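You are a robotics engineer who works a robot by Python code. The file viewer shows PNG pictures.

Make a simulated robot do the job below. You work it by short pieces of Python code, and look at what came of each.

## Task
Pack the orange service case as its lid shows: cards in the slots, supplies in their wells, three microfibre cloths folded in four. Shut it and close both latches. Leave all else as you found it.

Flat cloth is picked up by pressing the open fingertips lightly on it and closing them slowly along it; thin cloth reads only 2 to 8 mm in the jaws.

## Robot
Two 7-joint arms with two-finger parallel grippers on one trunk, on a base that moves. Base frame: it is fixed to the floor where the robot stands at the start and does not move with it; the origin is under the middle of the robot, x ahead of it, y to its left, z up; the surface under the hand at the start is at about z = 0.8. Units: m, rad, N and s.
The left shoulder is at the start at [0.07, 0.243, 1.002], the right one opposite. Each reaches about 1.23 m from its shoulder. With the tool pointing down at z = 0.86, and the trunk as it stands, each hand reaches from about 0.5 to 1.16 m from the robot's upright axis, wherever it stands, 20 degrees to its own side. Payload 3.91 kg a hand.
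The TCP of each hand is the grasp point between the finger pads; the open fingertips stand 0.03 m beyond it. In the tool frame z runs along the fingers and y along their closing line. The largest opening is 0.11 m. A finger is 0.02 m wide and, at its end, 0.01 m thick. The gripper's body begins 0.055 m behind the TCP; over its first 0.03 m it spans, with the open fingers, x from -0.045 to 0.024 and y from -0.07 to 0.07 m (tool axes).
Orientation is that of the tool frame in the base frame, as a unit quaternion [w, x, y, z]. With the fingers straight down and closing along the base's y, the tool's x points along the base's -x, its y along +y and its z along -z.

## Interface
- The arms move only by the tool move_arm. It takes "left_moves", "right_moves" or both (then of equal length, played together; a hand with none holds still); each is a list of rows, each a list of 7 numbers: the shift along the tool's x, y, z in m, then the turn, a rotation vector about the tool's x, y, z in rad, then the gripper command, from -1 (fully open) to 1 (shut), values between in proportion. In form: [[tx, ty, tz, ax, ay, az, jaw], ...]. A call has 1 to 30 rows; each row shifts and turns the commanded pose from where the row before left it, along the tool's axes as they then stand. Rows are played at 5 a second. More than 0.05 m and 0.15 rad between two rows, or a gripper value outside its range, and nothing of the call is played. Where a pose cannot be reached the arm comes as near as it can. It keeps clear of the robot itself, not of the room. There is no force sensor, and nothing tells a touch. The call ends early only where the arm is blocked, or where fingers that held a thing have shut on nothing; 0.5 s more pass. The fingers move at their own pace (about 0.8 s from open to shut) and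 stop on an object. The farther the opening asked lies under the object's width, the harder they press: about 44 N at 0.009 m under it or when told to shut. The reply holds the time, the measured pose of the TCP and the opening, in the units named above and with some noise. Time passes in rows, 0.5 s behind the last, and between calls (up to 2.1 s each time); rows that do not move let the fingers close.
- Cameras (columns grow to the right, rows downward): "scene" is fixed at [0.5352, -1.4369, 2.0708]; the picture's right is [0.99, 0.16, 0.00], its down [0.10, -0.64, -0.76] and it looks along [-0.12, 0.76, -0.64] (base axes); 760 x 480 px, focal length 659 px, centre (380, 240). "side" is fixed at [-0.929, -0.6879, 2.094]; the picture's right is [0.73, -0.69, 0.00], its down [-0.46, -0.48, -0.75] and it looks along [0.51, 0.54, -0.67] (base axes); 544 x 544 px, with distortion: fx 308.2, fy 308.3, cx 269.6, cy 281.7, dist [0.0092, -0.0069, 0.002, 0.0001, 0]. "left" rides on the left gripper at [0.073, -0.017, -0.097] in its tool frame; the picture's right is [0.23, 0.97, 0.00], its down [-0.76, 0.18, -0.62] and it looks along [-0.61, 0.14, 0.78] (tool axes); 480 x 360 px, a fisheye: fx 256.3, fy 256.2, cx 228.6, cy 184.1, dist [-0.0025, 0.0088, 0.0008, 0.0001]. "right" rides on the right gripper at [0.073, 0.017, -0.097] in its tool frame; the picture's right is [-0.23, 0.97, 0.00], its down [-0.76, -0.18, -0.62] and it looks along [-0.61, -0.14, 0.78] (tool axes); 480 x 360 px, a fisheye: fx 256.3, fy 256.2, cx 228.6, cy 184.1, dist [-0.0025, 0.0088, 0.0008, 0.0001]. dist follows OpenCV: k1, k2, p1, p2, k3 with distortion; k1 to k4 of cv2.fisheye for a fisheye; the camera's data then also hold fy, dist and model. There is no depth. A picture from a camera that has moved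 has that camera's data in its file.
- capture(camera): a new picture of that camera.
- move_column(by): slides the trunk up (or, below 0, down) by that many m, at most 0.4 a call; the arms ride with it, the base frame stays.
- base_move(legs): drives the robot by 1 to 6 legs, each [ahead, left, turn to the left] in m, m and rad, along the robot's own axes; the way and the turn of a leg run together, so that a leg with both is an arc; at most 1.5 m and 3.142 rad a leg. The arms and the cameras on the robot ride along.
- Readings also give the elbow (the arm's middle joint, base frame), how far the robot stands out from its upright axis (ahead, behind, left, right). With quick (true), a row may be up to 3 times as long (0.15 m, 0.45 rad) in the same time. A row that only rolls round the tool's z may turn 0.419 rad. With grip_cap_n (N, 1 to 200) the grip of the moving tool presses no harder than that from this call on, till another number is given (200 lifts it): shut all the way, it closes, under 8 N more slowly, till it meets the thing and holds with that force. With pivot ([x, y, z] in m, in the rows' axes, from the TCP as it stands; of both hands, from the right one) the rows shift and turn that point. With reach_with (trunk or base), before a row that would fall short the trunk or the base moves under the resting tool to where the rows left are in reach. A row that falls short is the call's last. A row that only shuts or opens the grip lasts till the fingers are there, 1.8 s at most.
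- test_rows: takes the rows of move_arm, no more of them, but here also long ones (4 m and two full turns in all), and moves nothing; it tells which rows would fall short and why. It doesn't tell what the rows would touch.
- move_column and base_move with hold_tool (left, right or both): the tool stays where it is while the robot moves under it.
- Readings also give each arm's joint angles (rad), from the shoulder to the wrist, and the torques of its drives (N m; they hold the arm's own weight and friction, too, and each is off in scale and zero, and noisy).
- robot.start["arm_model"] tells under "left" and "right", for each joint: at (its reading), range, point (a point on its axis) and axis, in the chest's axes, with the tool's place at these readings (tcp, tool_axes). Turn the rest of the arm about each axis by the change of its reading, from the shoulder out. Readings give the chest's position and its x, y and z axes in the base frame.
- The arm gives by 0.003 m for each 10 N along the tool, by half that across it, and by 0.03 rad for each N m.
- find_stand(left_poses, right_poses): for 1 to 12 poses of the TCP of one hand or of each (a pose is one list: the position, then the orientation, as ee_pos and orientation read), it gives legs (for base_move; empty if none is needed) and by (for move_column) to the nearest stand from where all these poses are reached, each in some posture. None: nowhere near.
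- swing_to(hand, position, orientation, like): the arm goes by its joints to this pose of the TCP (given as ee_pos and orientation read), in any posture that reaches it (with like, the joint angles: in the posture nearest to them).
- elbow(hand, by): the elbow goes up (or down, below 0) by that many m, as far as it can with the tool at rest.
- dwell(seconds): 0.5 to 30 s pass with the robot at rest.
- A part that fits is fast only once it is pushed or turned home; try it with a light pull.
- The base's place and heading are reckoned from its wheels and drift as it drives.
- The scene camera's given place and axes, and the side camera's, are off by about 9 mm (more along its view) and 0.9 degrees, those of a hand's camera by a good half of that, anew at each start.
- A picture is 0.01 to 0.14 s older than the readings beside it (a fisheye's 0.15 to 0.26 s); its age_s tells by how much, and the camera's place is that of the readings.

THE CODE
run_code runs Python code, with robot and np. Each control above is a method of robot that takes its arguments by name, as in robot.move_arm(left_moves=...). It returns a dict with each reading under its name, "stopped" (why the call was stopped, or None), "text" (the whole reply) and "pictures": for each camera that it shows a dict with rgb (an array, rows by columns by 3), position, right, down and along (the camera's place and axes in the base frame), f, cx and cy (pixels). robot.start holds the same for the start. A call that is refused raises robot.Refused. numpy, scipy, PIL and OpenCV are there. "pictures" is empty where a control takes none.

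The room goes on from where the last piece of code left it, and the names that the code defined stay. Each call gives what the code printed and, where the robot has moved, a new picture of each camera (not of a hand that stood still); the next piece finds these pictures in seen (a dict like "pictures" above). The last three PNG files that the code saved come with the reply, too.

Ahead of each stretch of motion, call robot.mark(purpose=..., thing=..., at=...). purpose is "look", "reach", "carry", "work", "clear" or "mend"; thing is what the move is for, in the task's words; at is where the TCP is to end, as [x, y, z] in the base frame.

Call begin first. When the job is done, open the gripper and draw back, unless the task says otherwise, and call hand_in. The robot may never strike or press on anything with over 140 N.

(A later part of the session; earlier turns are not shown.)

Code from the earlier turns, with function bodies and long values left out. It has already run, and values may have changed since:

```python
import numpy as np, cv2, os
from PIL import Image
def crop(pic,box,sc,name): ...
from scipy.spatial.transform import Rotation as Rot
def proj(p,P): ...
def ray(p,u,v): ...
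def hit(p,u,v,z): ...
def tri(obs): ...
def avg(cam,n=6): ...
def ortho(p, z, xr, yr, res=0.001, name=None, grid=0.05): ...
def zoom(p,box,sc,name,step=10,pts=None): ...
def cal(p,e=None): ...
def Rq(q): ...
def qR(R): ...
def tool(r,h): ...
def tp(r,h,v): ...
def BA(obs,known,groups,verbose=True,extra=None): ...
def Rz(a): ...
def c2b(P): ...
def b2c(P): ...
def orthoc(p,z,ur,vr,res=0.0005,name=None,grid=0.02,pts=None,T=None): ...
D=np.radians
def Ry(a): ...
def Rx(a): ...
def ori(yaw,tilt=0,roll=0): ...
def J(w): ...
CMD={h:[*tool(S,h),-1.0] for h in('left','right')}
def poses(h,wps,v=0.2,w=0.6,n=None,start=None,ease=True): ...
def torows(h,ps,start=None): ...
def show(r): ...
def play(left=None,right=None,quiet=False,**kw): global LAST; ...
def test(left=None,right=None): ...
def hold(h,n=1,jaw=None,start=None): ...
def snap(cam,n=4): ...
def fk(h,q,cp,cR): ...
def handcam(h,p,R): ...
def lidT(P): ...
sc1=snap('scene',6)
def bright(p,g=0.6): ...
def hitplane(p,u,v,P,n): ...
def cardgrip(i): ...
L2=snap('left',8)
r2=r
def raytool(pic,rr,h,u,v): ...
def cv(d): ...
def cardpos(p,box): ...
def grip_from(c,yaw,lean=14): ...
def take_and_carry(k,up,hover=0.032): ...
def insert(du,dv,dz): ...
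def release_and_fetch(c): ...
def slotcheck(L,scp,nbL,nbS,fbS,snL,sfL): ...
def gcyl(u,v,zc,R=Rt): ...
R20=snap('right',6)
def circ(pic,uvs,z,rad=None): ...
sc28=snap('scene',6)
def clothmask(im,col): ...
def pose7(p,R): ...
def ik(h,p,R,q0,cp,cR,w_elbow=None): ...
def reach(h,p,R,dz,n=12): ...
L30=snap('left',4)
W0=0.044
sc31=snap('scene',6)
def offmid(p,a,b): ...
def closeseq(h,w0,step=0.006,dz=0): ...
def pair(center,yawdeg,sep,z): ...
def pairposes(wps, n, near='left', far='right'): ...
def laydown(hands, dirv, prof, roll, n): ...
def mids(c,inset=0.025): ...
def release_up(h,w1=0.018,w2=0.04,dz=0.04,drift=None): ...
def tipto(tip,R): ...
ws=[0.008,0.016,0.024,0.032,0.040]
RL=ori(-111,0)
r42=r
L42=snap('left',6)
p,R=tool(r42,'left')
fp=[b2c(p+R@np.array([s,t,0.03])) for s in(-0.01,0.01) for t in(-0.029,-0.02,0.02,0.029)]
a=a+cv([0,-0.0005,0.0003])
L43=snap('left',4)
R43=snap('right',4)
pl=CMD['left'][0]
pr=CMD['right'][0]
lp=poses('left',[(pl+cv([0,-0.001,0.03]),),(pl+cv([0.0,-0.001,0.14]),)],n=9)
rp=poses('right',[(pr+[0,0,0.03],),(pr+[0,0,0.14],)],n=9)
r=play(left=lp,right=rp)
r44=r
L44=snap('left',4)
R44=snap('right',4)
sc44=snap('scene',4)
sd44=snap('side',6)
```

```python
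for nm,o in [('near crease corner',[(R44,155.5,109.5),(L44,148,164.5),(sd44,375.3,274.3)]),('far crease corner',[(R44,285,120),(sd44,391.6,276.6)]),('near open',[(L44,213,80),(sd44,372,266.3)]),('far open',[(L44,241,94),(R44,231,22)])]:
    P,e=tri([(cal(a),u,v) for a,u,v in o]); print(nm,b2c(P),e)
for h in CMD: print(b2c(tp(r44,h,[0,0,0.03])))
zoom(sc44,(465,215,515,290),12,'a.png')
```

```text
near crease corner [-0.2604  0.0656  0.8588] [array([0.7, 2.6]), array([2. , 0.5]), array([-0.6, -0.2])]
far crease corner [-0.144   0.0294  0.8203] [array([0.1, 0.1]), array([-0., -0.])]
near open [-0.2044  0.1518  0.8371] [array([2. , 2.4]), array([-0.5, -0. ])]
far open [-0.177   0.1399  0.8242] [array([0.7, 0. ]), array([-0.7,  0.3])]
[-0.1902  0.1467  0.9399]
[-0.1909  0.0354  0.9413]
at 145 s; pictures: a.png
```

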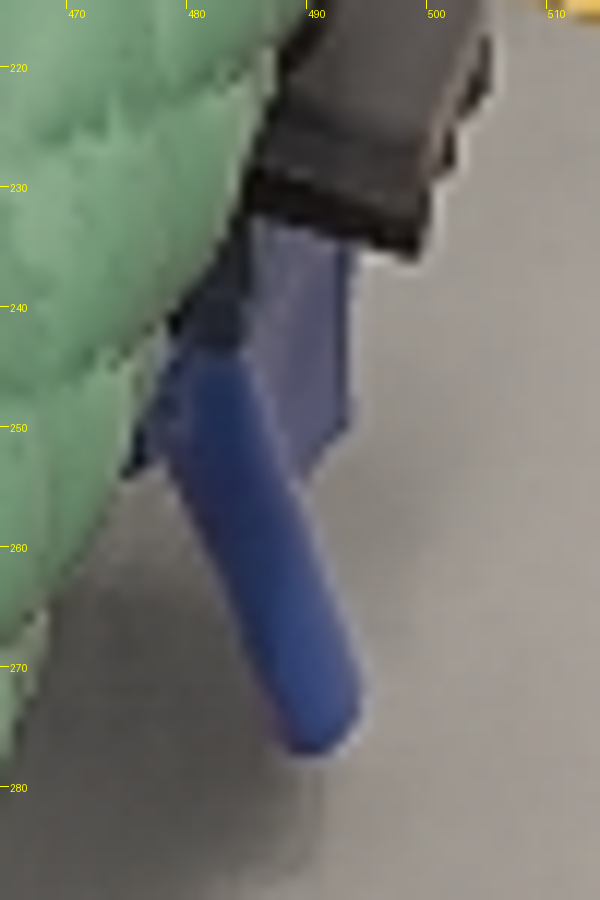

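```python
for uv in [(48,197),(394,251),(15,258),(417,303),(8,290),(425,315)]:
    o,d=raytool(L2,r2,'left',*uv); print(uv,(o+d*(0.024-o[0])/d[0]).round(4))
zoom(bright(R20,.55),(385,90,480,170),10,'a.png')
zoom(bright(L30,.55),(280,0,430,110),8,'b.png')
zoom(bright(L44,.55),(330,95,410,175),10,'c.png')
```

```text
(48, 197) [ 0.024  -0.0545 -0.0579]
(394, 251) [ 0.024   0.0496 -0.0577]
(15, 258) [ 0.024  -0.0533 -0.0774]
(417, 303) [ 0.024   0.0498 -0.0775]
(8, 290) [ 0.024  -0.0511 -0.0849]
(425, 315) [ 0.024   0.0515 -0.0818]
at 145 s; pictures: a.png, b.png, c.png
```

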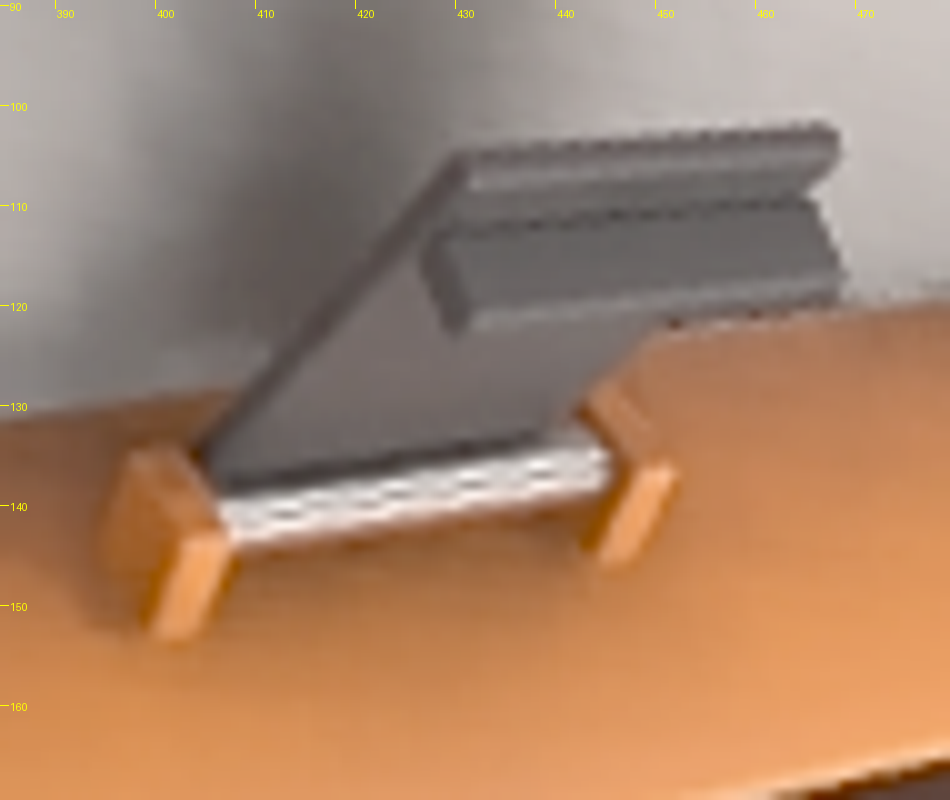

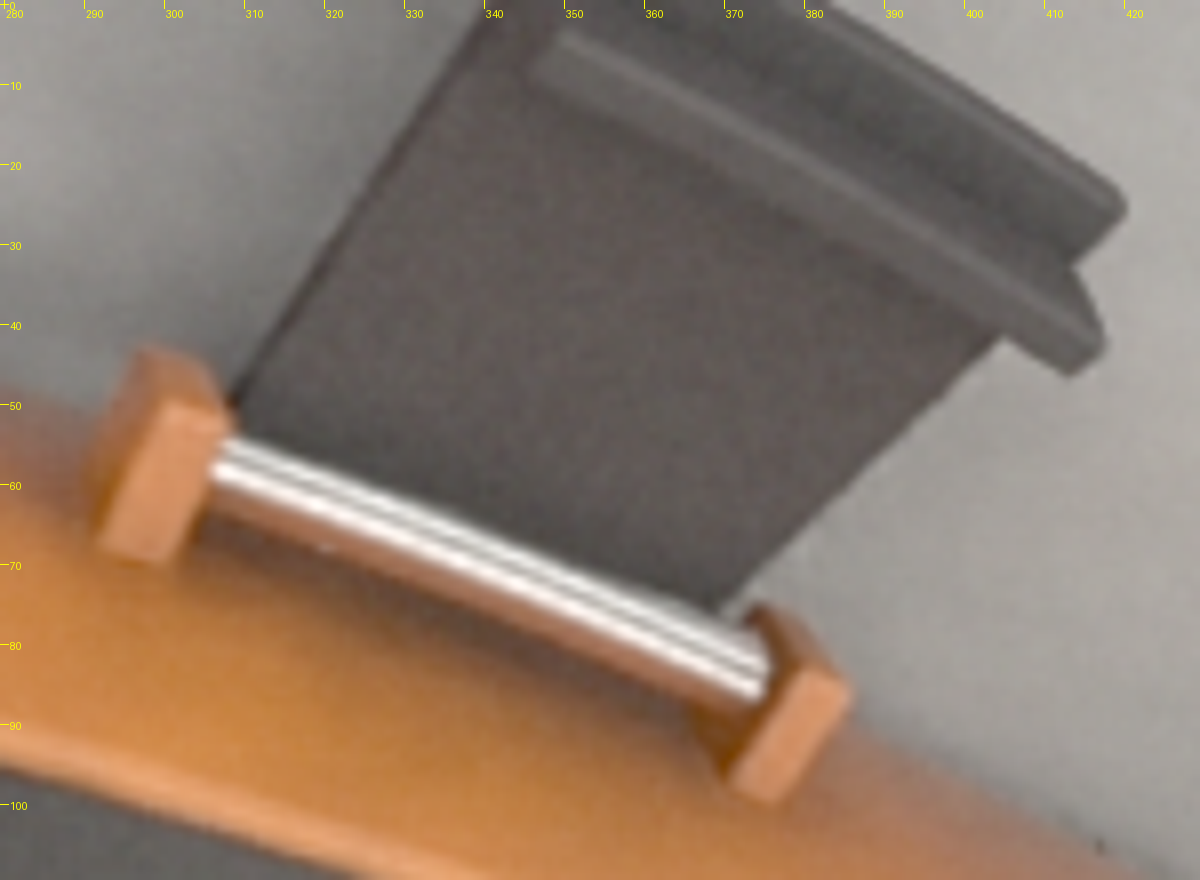

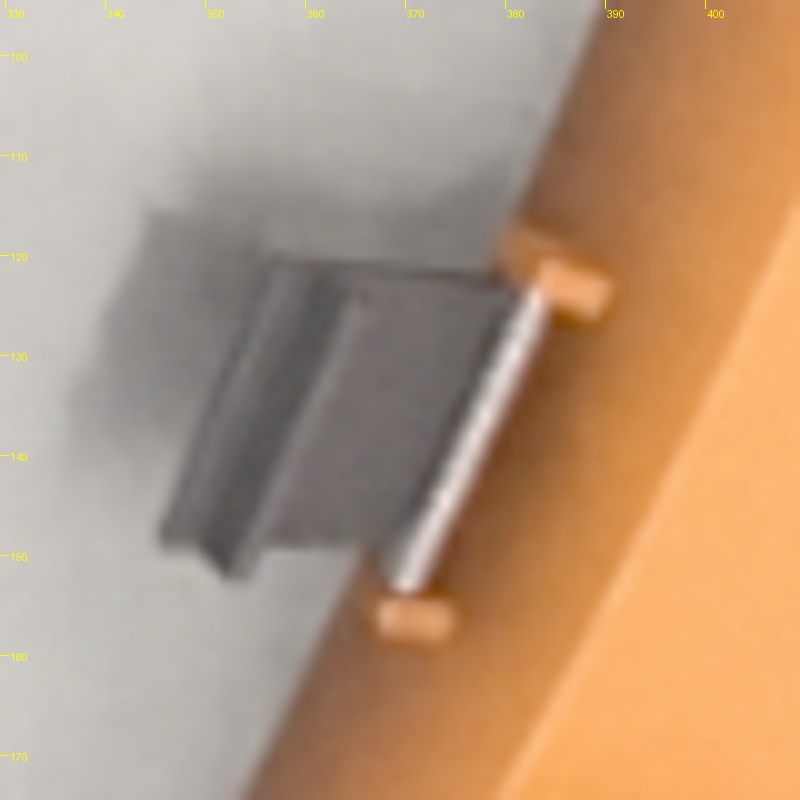

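```python
for nm,o in [('tip left',[(R20,468.3,103.3),(L30,420,25.5)]),('hook left',[(R20,469,117.8),(L30,415.5,43.5)]),('pin left',[(R20,445,135),(L30,375,83)]),('pin right',[(R20,406,141),(L30,307,56)]),('hook right',[(R20,430.5,122),(L30,347,5.5)])]:
    P,e=tri([(cal(a),u,v) for a,u,v in o]); print(nm,b2c(P),e)
for uv,z in [((356.5,120.3),0.842),((345.3,148.7),0.842),((383,123),0.825),((370,153.5),0.825)]: print(b2c(hit(cal(L44),*uv,z)))
```

```text
tip left [-0.0499 -0.1007  0.8322] [array([ 0.3, -0. ]), array([-0.4, -0. ])]
hook left [-0.042  -0.1016  0.8381] [array([-0.4,  0.1]), array([0.7, 0. ])]
pin left [-0.0096 -0.0979  0.8226] [array([-0.2,  0.1]), array([ 0.3, -0. ])]
pin right [-0.0092 -0.1393  0.8224] [array([-0.3,  0.2]), array([ 0.5, -0.1])]
hook right [-0.0417 -0.1386  0.8374] [array([ 0.2, -0.1]), array([-0.4,  0.1])]
[-0.0568  0.1427  0.842 ]
[-0.0563  0.1075  0.842 ]
[-0.0095  0.1424  0.825 ]
[-0.0083  0.0996  0.825 ]
at 145 s; pictures: none, as the robot has not moved
```

```python
def tipof(h): return CMD[h][0]+0.03*CMD[h][1][:,2]
tL=b2c(tipof('left')); tR=b2c(tipof('right')); print(tL,tR); dLR=tR-tL
def casepath(wps,n,tilts=(0,-18)):
    # wps: (u, v of left tip, z of left tip, lean toward the lid in deg)
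    out={}; axis=cv([0,1,0])
    for h,t,off in(('left',tilts[0],np.zeros(3)),('right',tilts[1],dLR)):
        w=[(c2b(np.array([u,v,z])+off),Rot.from_rotvec(axis*D(l)).as_matrix()@ori(-106.03,t)) for u,v,z,l in wps]
        ps=poses(h,w,n=n,start=[tipof(h),CMD[h][1],CMD[h][2]],w=100)
        out[h]=[(q-0.03*Q[:,2],Q,j) for q,Q,_ in ps]
    return out
W=[(-0.09,0.172,0.956,0),(-0.03,0.176,0.947,3),(0.02,0.176,0.913,7),(0.07,0.176,0.876,10),(0.115,0.176,0.838,10),(0.143,0.176,0.814,10)]
t=test(**casepath(W,28))
if 'every row' in t['text']:
    robot.mark(purpose='carry',thing='blue microfibre cloth',at=c2b([0.148,0.176,0.844]).tolist())
    r=play(**casepath(W[:4],17))
    r45=r; L45=snap('left',4); R45=snap('right',4); sc45=snap('scene',4); sd45=snap('side',6)
    zoom(bright(L45,.7),(60,20,340,230),4,'a.png',step=20);zoom(bright(R45,.7),(40,0,320,220),4,'b.png',step=20); crop(sd45,(360,210,440,290),10,'c.png')
```

```text
[-0.1905  0.146   0.9378] [-0.1895  0.0345  0.9403]
Traceback (most recent call last):
  File "code80", line 13, in <module>
    t=test(**casepath(W,28))
             ~~~~~~~~^^^^^^
  File "code80", line 10, in casepath
    out[h]=[(q-0.03*Q[:,2],Q,j) for q,Q,_ in ps]
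                             ^
NameError: name 'j' is not defined
at 145 s; pictures: none, as the robot has not moved
```

```python
def casepath(wps,n,tilts=(0,-18)):
    out={}; axis=cv([0,1,0])
    for h,t,off in(('left',tilts[0],np.zeros(3)),('right',tilts[1],dLR)):
        w=[(c2b(np.array([u,v,z])+off),Rot.from_rotvec(axis*D(l)).as_matrix()@ori(-106.03,t)) for u,v,z,l in wps]
        ps=poses(h,w,n=n,start=[tipof(h),CMD[h][1],CMD[h][2]],w=100)
        out[h]=[(q-0.03*Q[:,2],Q,jj) for q,Q,jj in ps]
    return out
pp=casepath(W,28); print(b2c(pp['left'][-1][0]),pp['left'][-1][2],pp['right'][-1][2])
t=test(**pp)
if 'every row' in t['text']:
    robot.mark(purpose='carry',thing='blue microfibre cloth',at=pp['left'][-1][0].tolist())
    r=play(**casepath(W[:4],17))
    r45=r; L45=snap('left',4); R45=snap('right',4); sc45=snap('scene',4); sd45=snap('side',6)
    zoom(bright(L45,.7),(60,20,340,230),4,'a.png',step=20);zoom(bright(R45,.7),(40,0,320,220),4,'b.png',step=20); crop(sd45,(360,210,440,290),10,'c.png')
```

```text
[0.1482 0.176  0.8435] 1.0 1.0
every row is in reach
t=149.2 stopped=None
 left p=[ 0.8851 -0.0705  0.907 ] case=[0.0747 0.1762 0.907 ] err=[-0.5  0.3  1.5] rot=[-0.08  0.02  0.3 ] w=0.0022
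 right p=[ 0.8518 -0.1851  0.9083] case=[0.0743 0.0568 0.9083] err=[-1.2  2.   1.7] rot=[-0.3  -0.07 -0.14] w=0.0022
at 149 s; pictures: scene, right, left, side, a.png, b.png, c.png
```

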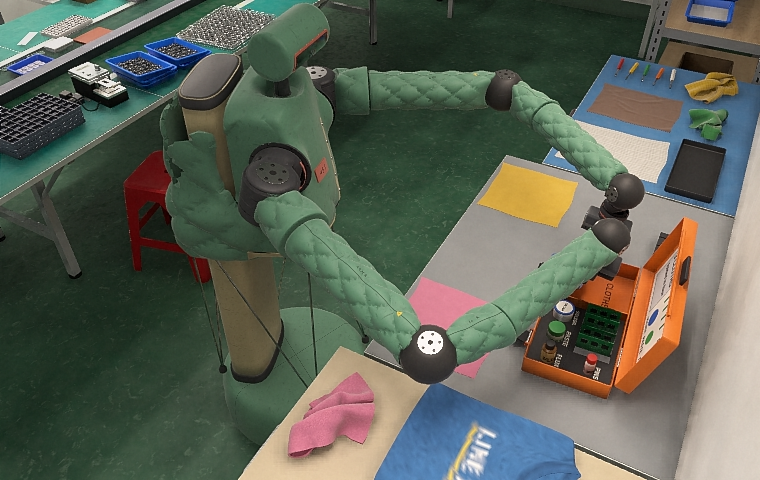

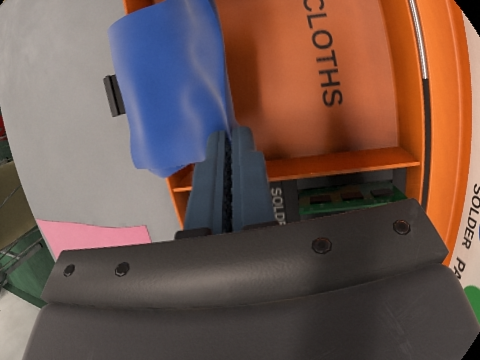

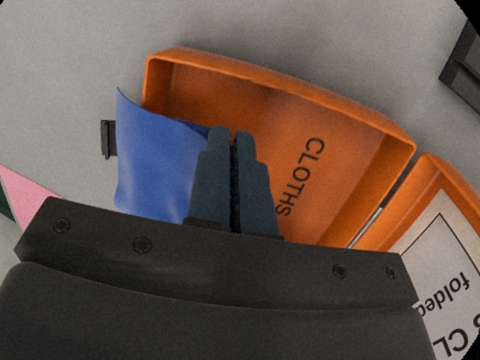

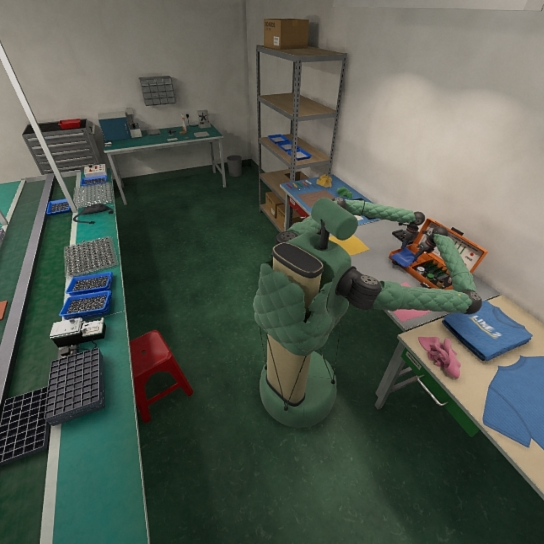

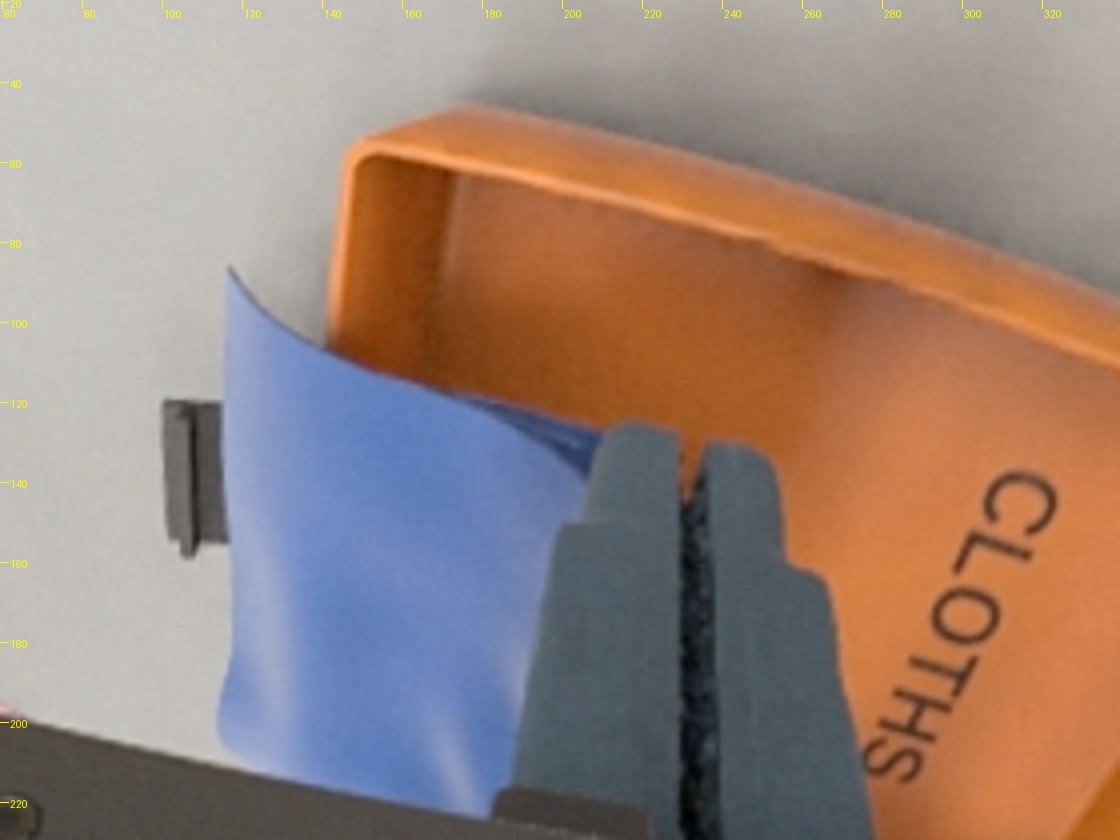

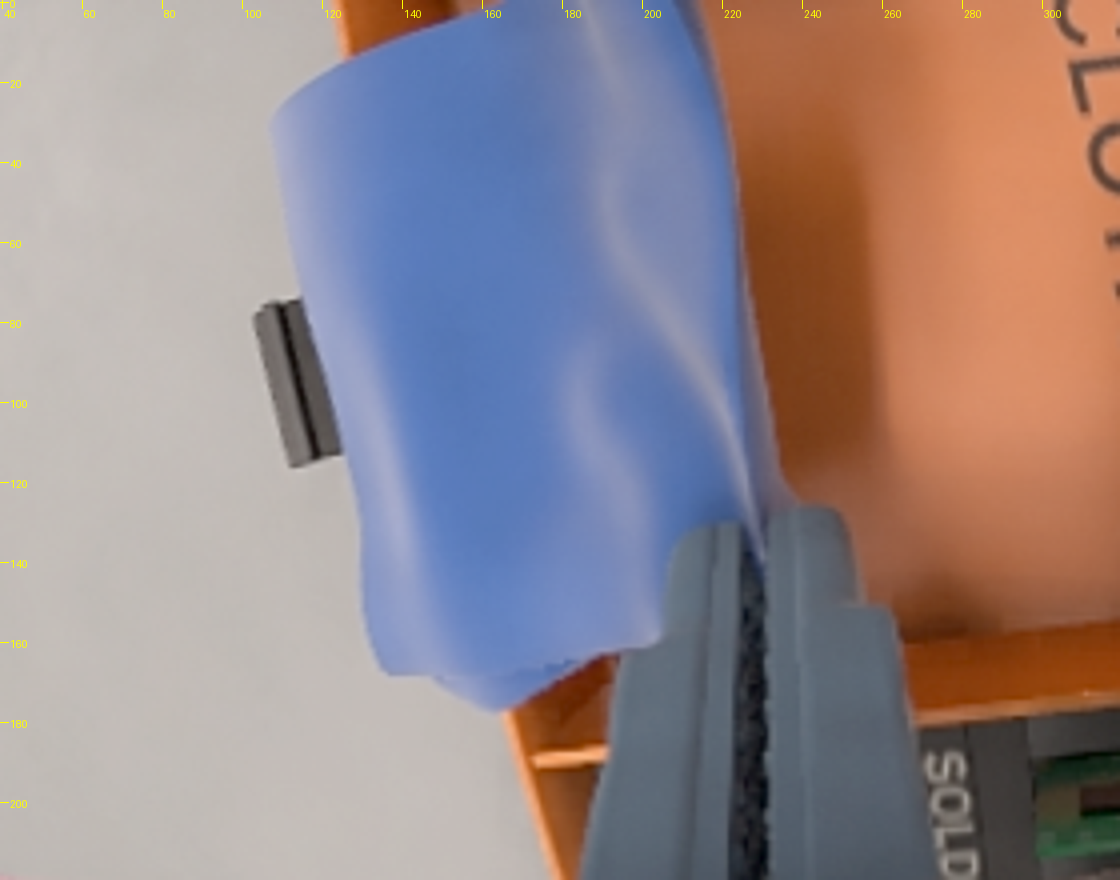

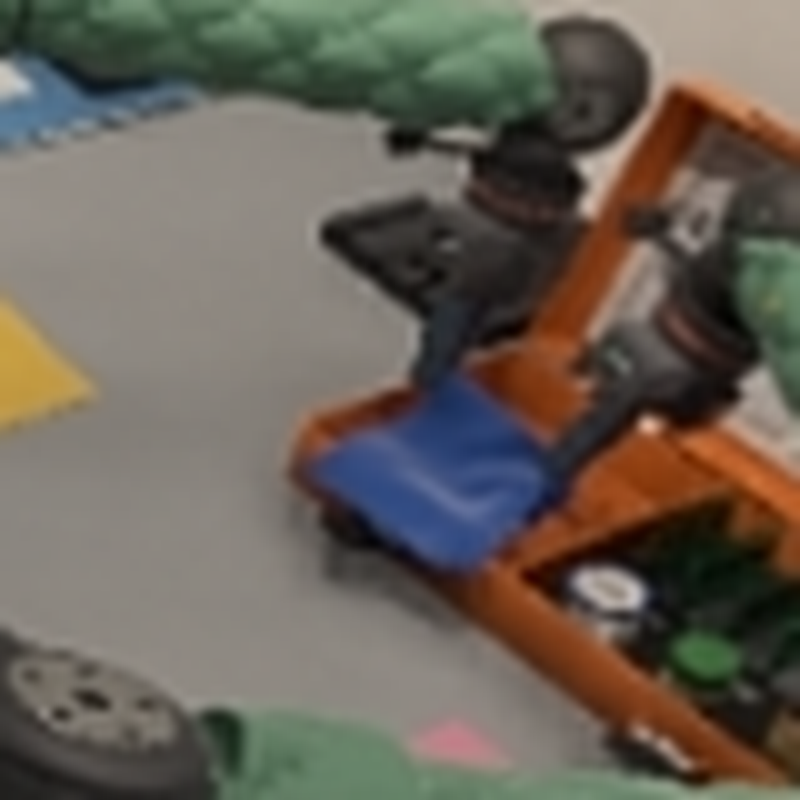

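```python
pp=casepath([(0.118,0.176,0.842,9),(0.148,0.176,0.813,8)],8)
r=play(**pp)
r46=r; L46=snap('left',4); R46=snap('right',4); sc46=snap('scene',4); sd46=snap('side',6)
zoom(bright(L46,.7),(20,20,340,230),4,'a.png',step=20);zoom(bright(R46,.7),(0,0,320,220),4,'b.png',step=20); crop(sd46,(370,210,450,290),10,'c.png')
```

```text
t=151.5 stopped=None
 left p=[ 0.959  -0.0921  0.8451] case=[0.1516 0.1758 0.8451] err=[-0.6 -0.   2.4] rot=[ 0.   -0.14  0.03] w=0.0022
 right p=[ 0.9257 -0.2065  0.8477] case=[0.1512 0.0567 0.8477] err=[-1.3  1.9  3.9] rot=[-0.08 -0.08  0.02] w=0.0022
at 151 s; pictures: scene, right, left, side, a.png, b.png, c.png
```

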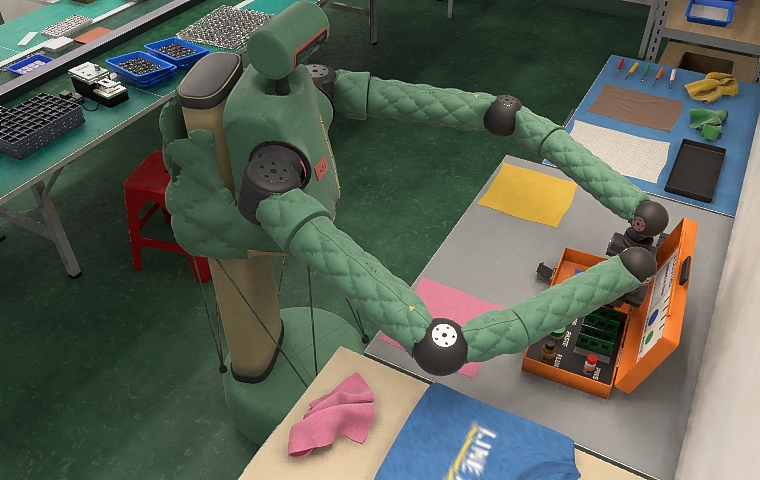

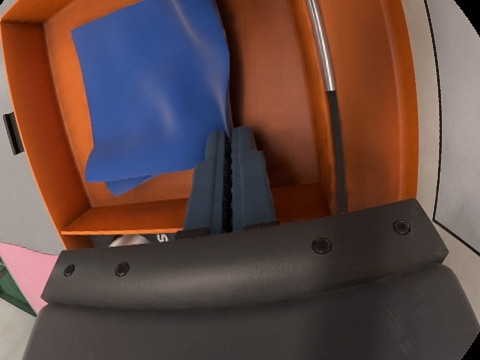

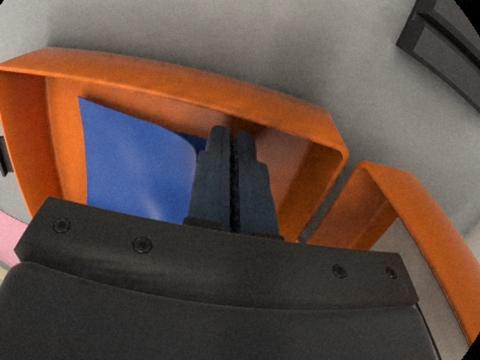

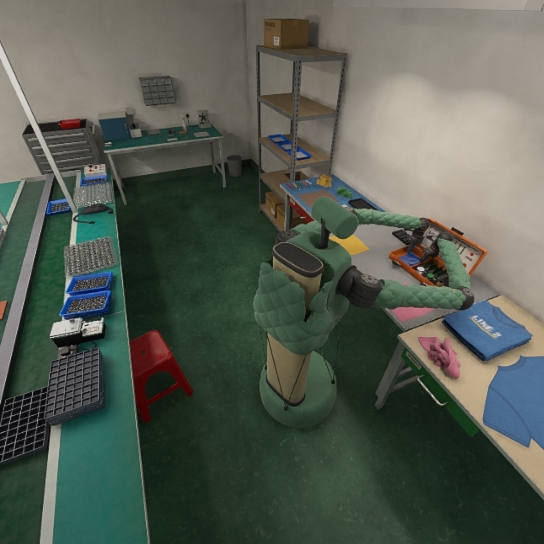

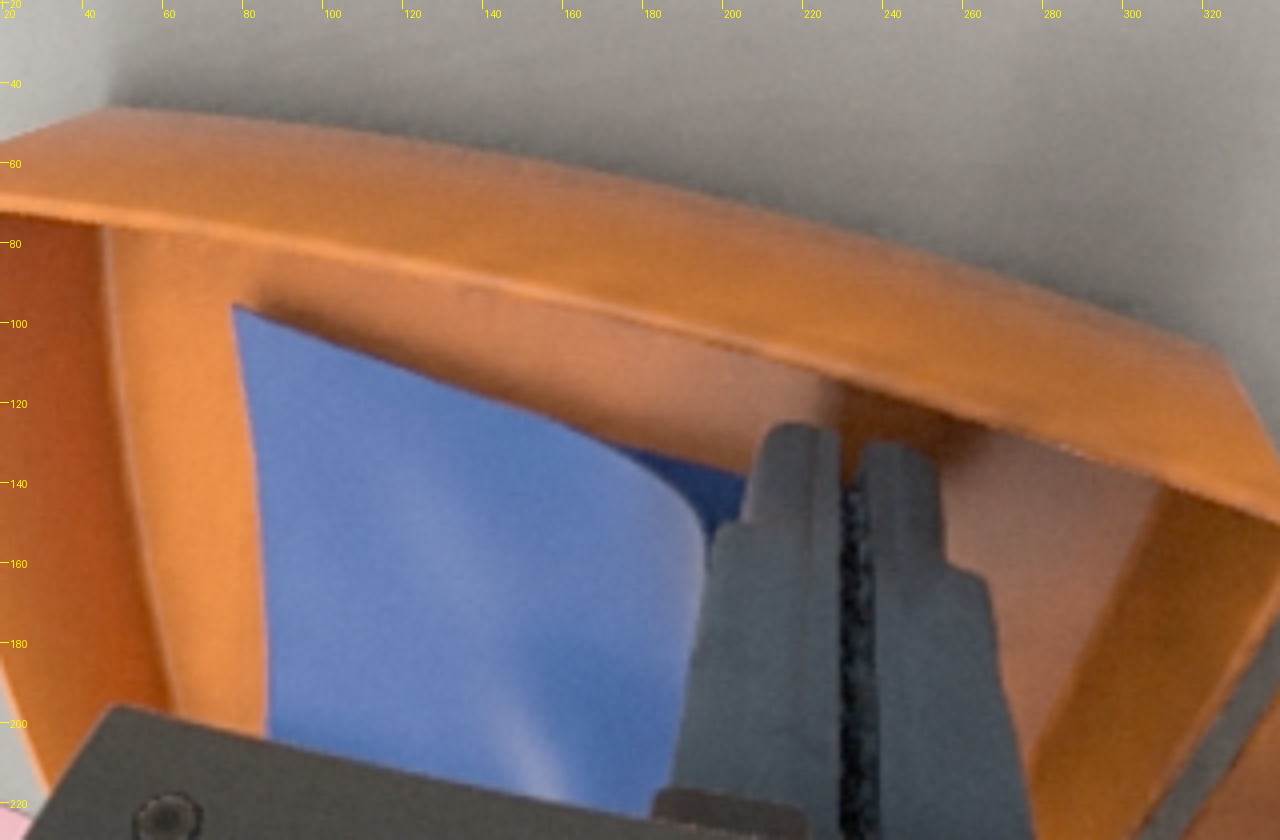

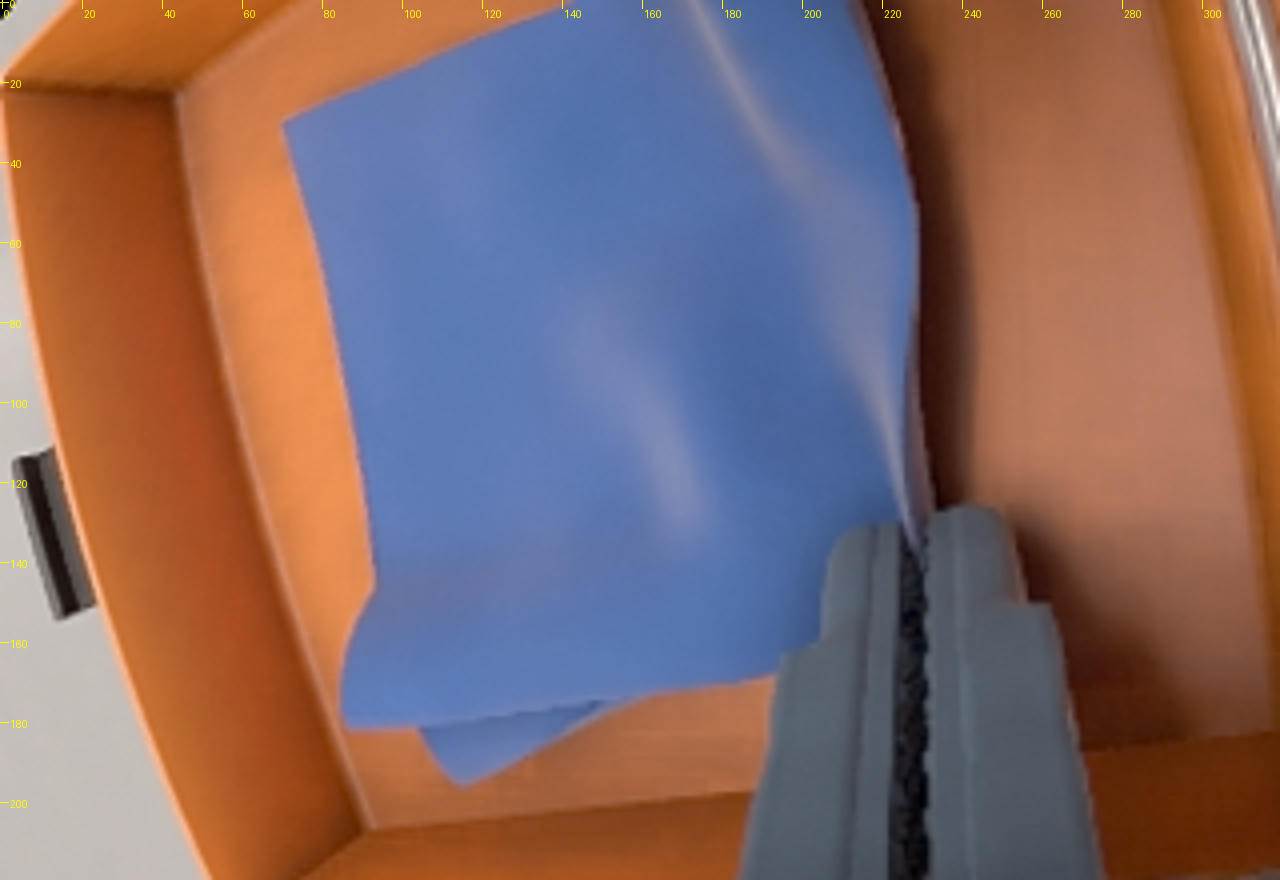

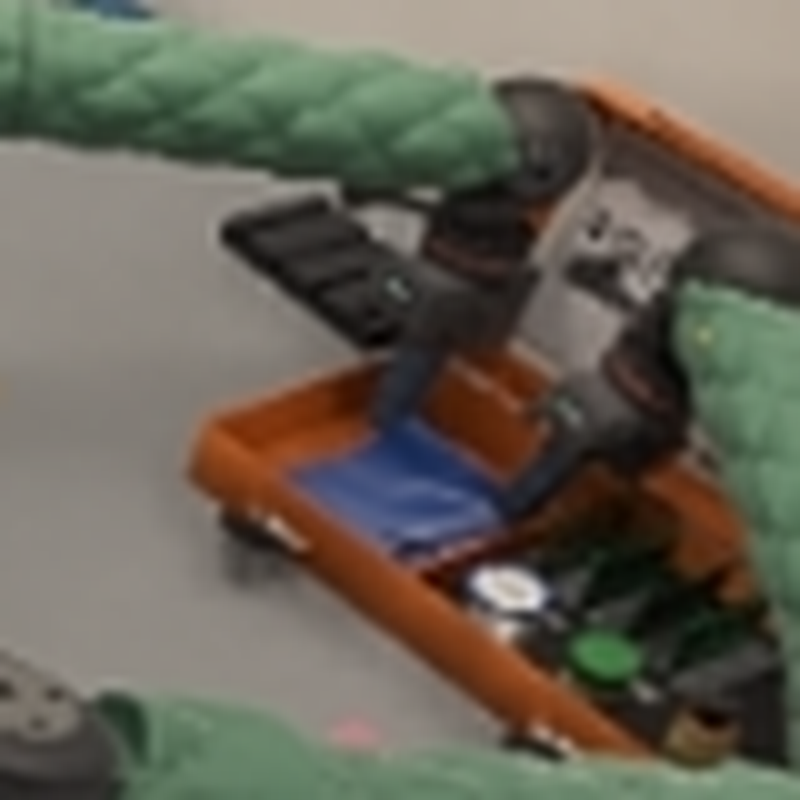

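```python
print(r45['right_joint torques'],r46['right_joint torques'])
def release_case():
    out={}
    for h in('left','right'):
        p,R,_=CMD[h]
        ps=[(p+[0,0,0.001],R,J(0.012)),(p+[0,0,0.004],R,J(0.022)),(p+cv([0.002,0,0.016]),R,J(0.026)),(p+cv([0.002,0,0.035]),R,J(0.03))]
        out[h]=ps
    return out
pp=release_case()
robot.mark(purpose='clear',thing='blue microfibre cloth',at=(CMD['left'][0]+cv([-0.06,0,0.1])).tolist())
for h,t in(('left',0),('right',-15)):
    s=pp[h][-1]; pp[h]+=poses(h,[(s[0]+cv([-0.015,0,0.035]),),(s[0]+cv([-0.075,0 if h=='left' else -0.02,0.065]),ori(-106,t),J(W0))],start=s,n=5)
r=play(**pp)
r47=r; L47=snap('left',4); R47=snap('right',4); sc47=snap('scene',4); sd47=snap('side',6)
zoom(bright(L47,.7),(100,40,380,250),4,'a.png',step=20);orthoc(R47,0.812,(-0.02,0.22),(0.0,0.23),0.0003,'b.png'); crop(sd47,(370,210,450,290),10,'c.png')
```

```text
[49.13, 6.94, 16.23, 4.54, 0.02, -0.47, 0.16] [48.0, 7.91, 14.33, 3.48, -0.87, -0.4, -0.04]
t=154.0 stopped=None
 left p=[ 0.8896 -0.0723  0.9445] case=[0.0795 0.1757 0.9445] err=[ 0.2 -0.4  1.8] rot=[ 0.23 -0.11  0.1 ] w=0.0443
 right p=[ 0.8511 -0.2063  0.9455] case=[0.0795 0.0363 0.9455] err=[-0.2  1.1  1.7] rot=[-0.09  0.19  0.06] w=0.0443
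at 154 s; pictures: scene, right, left, side, a.png, b.png, c.png
```

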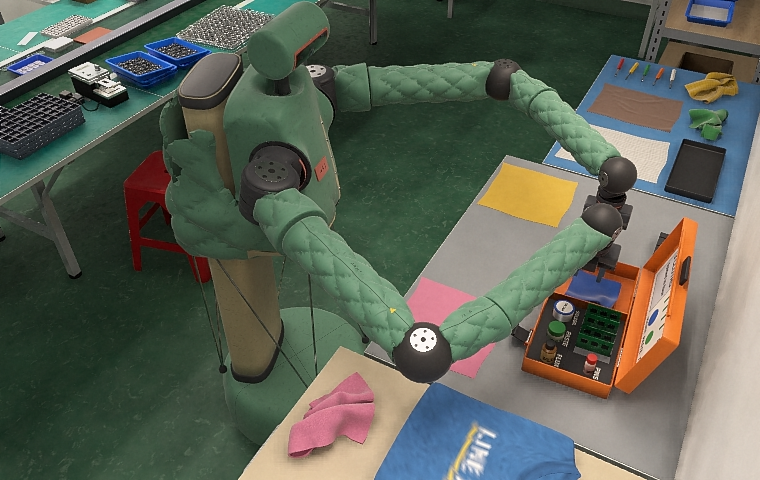

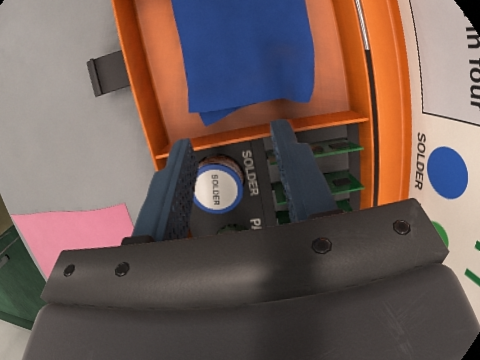

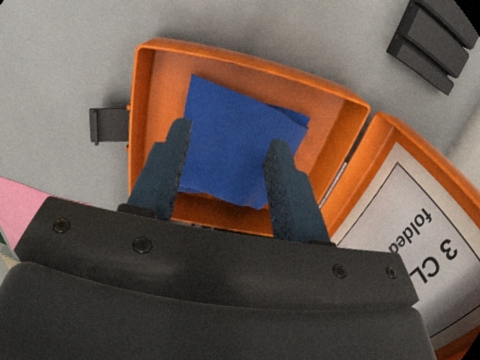

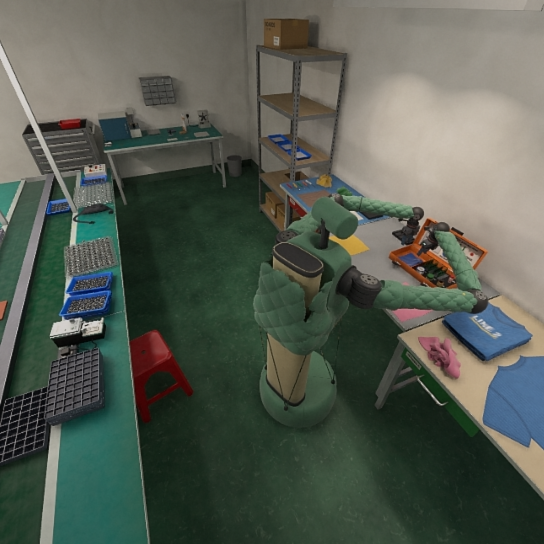

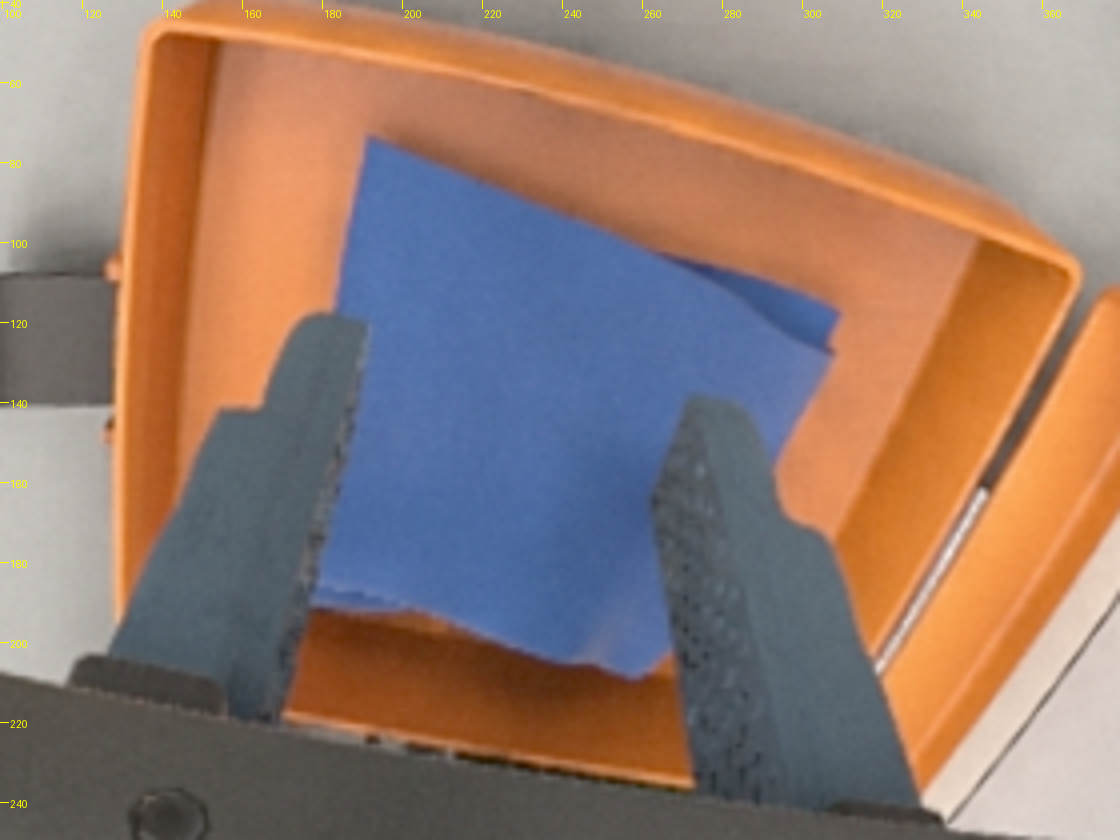

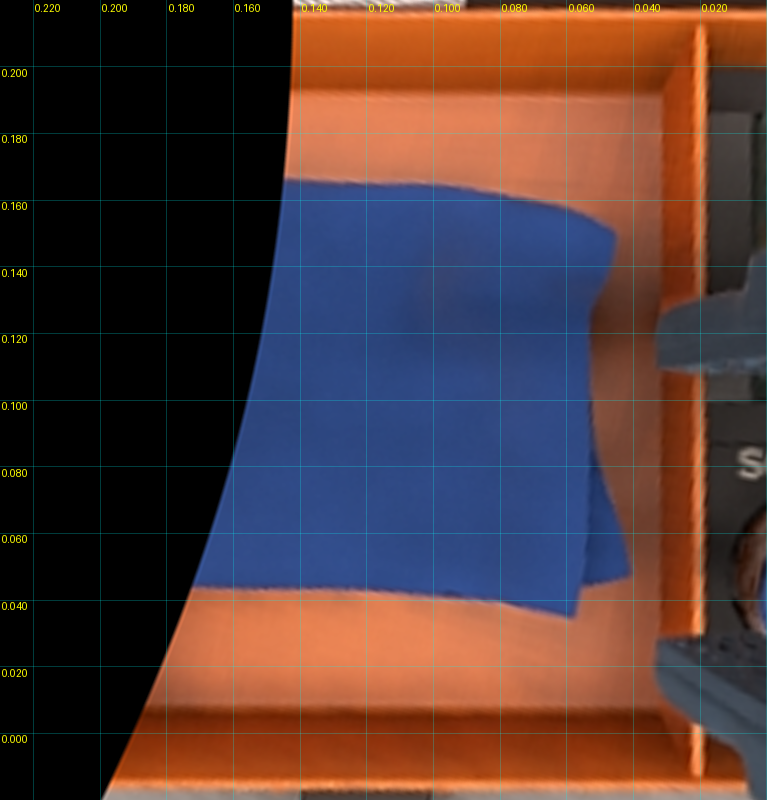

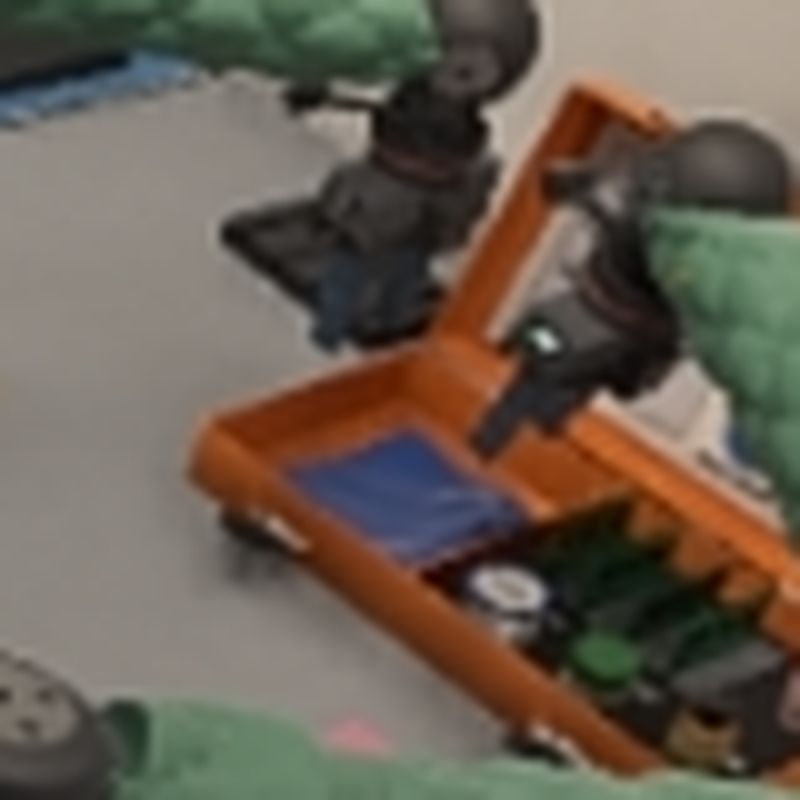

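```python
def outline(pics,col,ur,vr,res=0.001):
    M=None
    for p in pics:
        m=clothmask(orthoc(p,0.8008,ur,vr,res),col); M=m if M is None else M|m
    M=cv2.morphologyEx(M.astype(np.uint8),cv2.MORPH_OPEN,np.ones((3,3),np.uint8)); n,lab,st,_=cv2.connectedComponentsWithStats(M); M=lab==1+np.argmax(st[1:,4])
    us=np.arange(ur[1],ur[0],-res); vs=np.arange(vr[1],vr[0],-res)
    return M,us,vs
for col,pics,ur,vr in[('pink',[sc28,sc45,sc46,sc31,sc1],(-0.37,-0.05),(-0.31,0.02)),('yellow',[sc47,sc46],(-0.32,-0.01),(0.32,0.63))]:
    M,us,vs=outline(pics,col,ur,vr); Image.fromarray((M*255).astype(np.uint8)).resize((660,640)).save(col+'.png')
    print(col,M.sum()*1e-6)
    for u in np.arange(ur[1]-0.03,ur[0]+0.02,-0.02):
        row=M[np.argmin(abs(us-u))]
        if row.any(): print('  u %.3f left %.4f right %.4f mid %.4f w %.4f'%(u,vs[row].max(),vs[row].min(),(vs[row].max()+vs[row].min())/2,vs[row].max()-vs[row].min()))
    for v in np.arange(vr[1]-0.04,vr[0]+0.03,-0.03):
        c_=M[:,np.argmin(abs(vs-v))]
        if c_.any(): print('  v %.3f far %.4f near %.4f'%(v,us[c_].max(),us[c_].min()))
```

```text
pink 0.061801999999999996
  u -0.080 left -0.1110 right -0.1630 mid -0.1370 w 0.0520
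  u -0.100 left -0.0290 right -0.2780 mid -0.1535 w 0.2490
  u -0.120 left -0.0300 right -0.2780 mid -0.1540 w 0.2480
  u -0.140 left -0.0290 right -0.2780 mid -0.1535 w 0.2490
  u -0.160 left -0.0280 right -0.2780 mid -0.1530 w 0.2500
  u -0.180 left -0.0250 right -0.2790 mid -0.1520 w 0.2540
  u -0.200 left -0.0220 right -0.2780 mid -0.1500 w 0.2560
  u -0.220 left -0.0210 right -0.2770 mid -0.1490 w 0.2560
  u -0.240 left -0.0190 right -0.2740 mid -0.1465 w 0.2550
  u -0.260 left -0.0180 right -0.2710 mid -0.1445 w 0.2530
  u -0.280 left -0.0170 right -0.2670 mid -0.1420 w 0.2500
  u -0.300 left -0.0150 right -0.2640 mid -0.1395 w 0.2490
  u -0.320 left -0.0130 right -0.2620 mid -0.1375 w 0.2490
  u -0.340 left -0.2190 right -0.2620 mid -0.2405 w 0.0430
  v -0.020 far -0.2240 near -0.3330
  v -0.050 far -0.0810 near -0.3290
  v -0.080 far -0.0820 near -0.3290
  v -0.110 far -0.0810 near -0.3320
  v -0.140 far -0.0790 near -0.3350
  v -0.170 far -0.0810 near -0.3360
  v -0.200 far -0.0870 near -0.3370
  v -0.230 far -0.0920 near -0.3420
  v -0.260 far -0.0940 near -0.3450
yellow 0.063475
  u -0.040 left 0.5900 right 0.4280 mid 0.5090 w 0.1620
  u -0.060 left 0.5920 right 0.3430 mid 0.4675 w 0.2490
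  u -0.080 left 0.5910 right 0.3430 mid 0.4670 w 0.2480
  u -0.100 left 0.5910 right 0.3420 mid 0.4665 w 0.2490
  u -0.120 left 0.5940 right 0.3410 mid 0.4675 w 0.2530
  u -0.140 left 0.5950 right 0.3410 mid 0.4680 w 0.2540
  u -0.160 left 0.5980 right 0.3410 mid 0.4695 w 0.2570
  u -0.180 left 0.6000 right 0.3430 mid 0.4715 w 0.2570
  u -0.200 left 0.6000 right 0.3460 mid 0.4730 w 0.2540
  u -0.220 left 0.6020 right 0.3490 mid 0.4755 w 0.2530
  u -0.240 left 0.6010 right 0.3520 mid 0.4765 w 0.2490
  u -0.260 left 0.6020 right 0.3530 mid 0.4775 w 0.2490
  u -0.280 left 0.6050 right 0.3540 mid 0.4795 w 0.2510
  v 0.590 far -0.0400 near -0.2890
  v 0.560 far -0.0390 near -0.2860
  v 0.530 far -0.0380 near -0.2860
  v 0.500 far -0.0360 near -0.2880
  v 0.470 far -0.0350 near -0.2900
  v 0.440 far -0.0380 near -0.2900
  v 0.410 far -0.0430 near -0.2920
  v 0.380 far -0.0470 near -0.2970
at 154 s; pictures: pink.png, yellow.png
```

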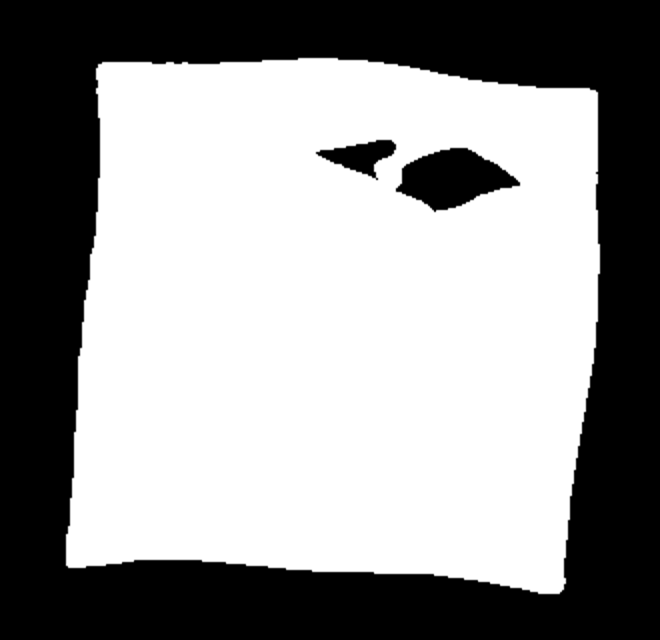

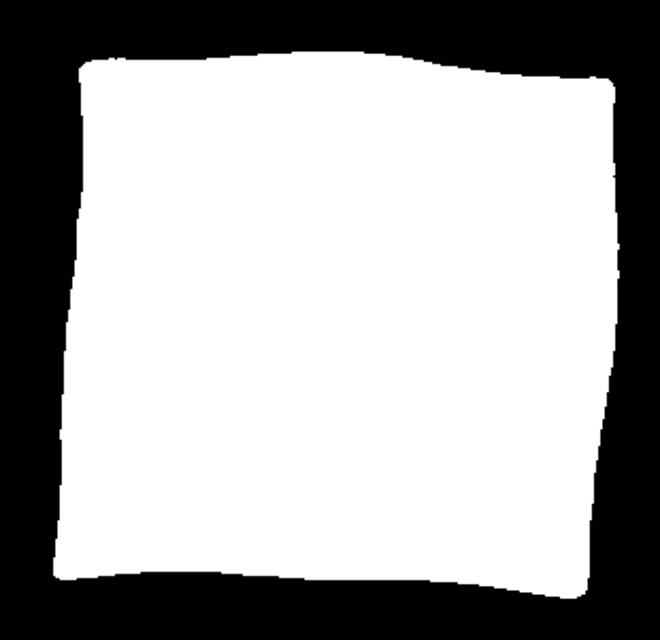

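```python
Nn=c2b([-0.310,-0.1335,0.83]); Ff=c2b([-0.104,-0.147,0.83]); yw=np.degrees(np.arctan2(*(Ff-Nn)[1::-1])); Rb=ori(yw); print(yw)
lp=poses('left',[(c2b([-0.12,0.13,0.935]),ori(-70)),(Nn+cv([0.02,0.07,0.07]),Rb),(Nn+[0,0,0.02],)],n=19)
rp=poses('right',[(c2b([0.0,-0.07,0.945]),ori(-65,-5)),(Ff+cv([0.015,0.0,0.075]),Rb),(Ff+[0,0,0.02],)],n=19)
N=max(len(lp),len(rp)); print(len(lp),len(rp),[round(float(np.linalg.norm(lp[min(i,len(lp)-1)][0]-rp[min(i,len(rp)-1)][0])),2) for i in range(N)])
print(np.array([b2c(q[0]) for q in rp]))
t=test(left=lp,right=rp)
if 'every row' in t['text']:
    robot.mark(purpose='reach',thing='pink microfibre cloth',at=Nn.tolist())
    r=play(left=lp,right=rp); r48=r; print(r['left_joint torques'],r['right_joint torques'],r['left_elbow'],r['right_elbow'])
    L48=snap('left',4); R48=snap('right',4); sc48=snap('scene',6)
    zoom(L48,(0,20,480,220),2.5,'a.png',step=20); zoom(R48,(0,20,480,220),2.5,'b.png',step=20); crop(sc48,(510,220,700,410),5,'c.png')
```

```text
-19.779459031719206
19 19 [0.15, 0.16, 0.17, 0.19, 0.2, 0.22, 0.23, 0.24, 0.24, 0.25, 0.25, 0.24, 0.24, 0.23, 0.23, 0.22, 0.22, 0.21, 0.21]
[[ 0.0758  0.0289  0.9439]
 [ 0.0665  0.0148  0.9443]
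 [ 0.0561 -0.0003  0.9446]
 [ 0.0457 -0.0149  0.9448]
 [ 0.0353 -0.0289  0.9449]
 [ 0.0247 -0.0422  0.945 ]
 [ 0.0141 -0.0547  0.945 ]
 [ 0.0034 -0.0665  0.945 ]
 [-0.0075 -0.0778  0.9447]
 [-0.0187 -0.0895  0.9434]
 [-0.0301 -0.1012  0.9409]
 [-0.0414 -0.1126  0.9372]
 [-0.0527 -0.1231  0.9323]
 [-0.0636 -0.1324  0.9261]
 [-0.0741 -0.1399  0.9188]
 [-0.084  -0.1452  0.9101]
 [-0.0932 -0.1478  0.8962]
 [-0.1008 -0.1476  0.865 ]
 [-0.104  -0.147   0.85  ]]
every row is in reach
t=158.2 stopped=None
 left p=[ 0.4294 -0.2615  0.8515] case=[-0.3106 -0.1332  0.8515] err=[-0.5  0.4  1.5] rot=[-0.13 -0.09  0.14] w=0.0443
 right p=[ 0.6236 -0.3301  0.8515] case=[-0.105  -0.1456  0.8515] err=[-0.6  1.7  1.5] rot=[ 0.04  0.23 -0.08] w=0.0443
[42.59, -2.05, 21.7, 2.64, 0.23, -0.05, -0.39] [31.11, 11.47, 15.7, 3.88, -0.13, -0.17, 0.12] [0.61, 0.202, 1.111] [0.31, -0.723, 1.053]
at 158 s; pictures: scene, right, left, side, a.png, b.png, c.png
```

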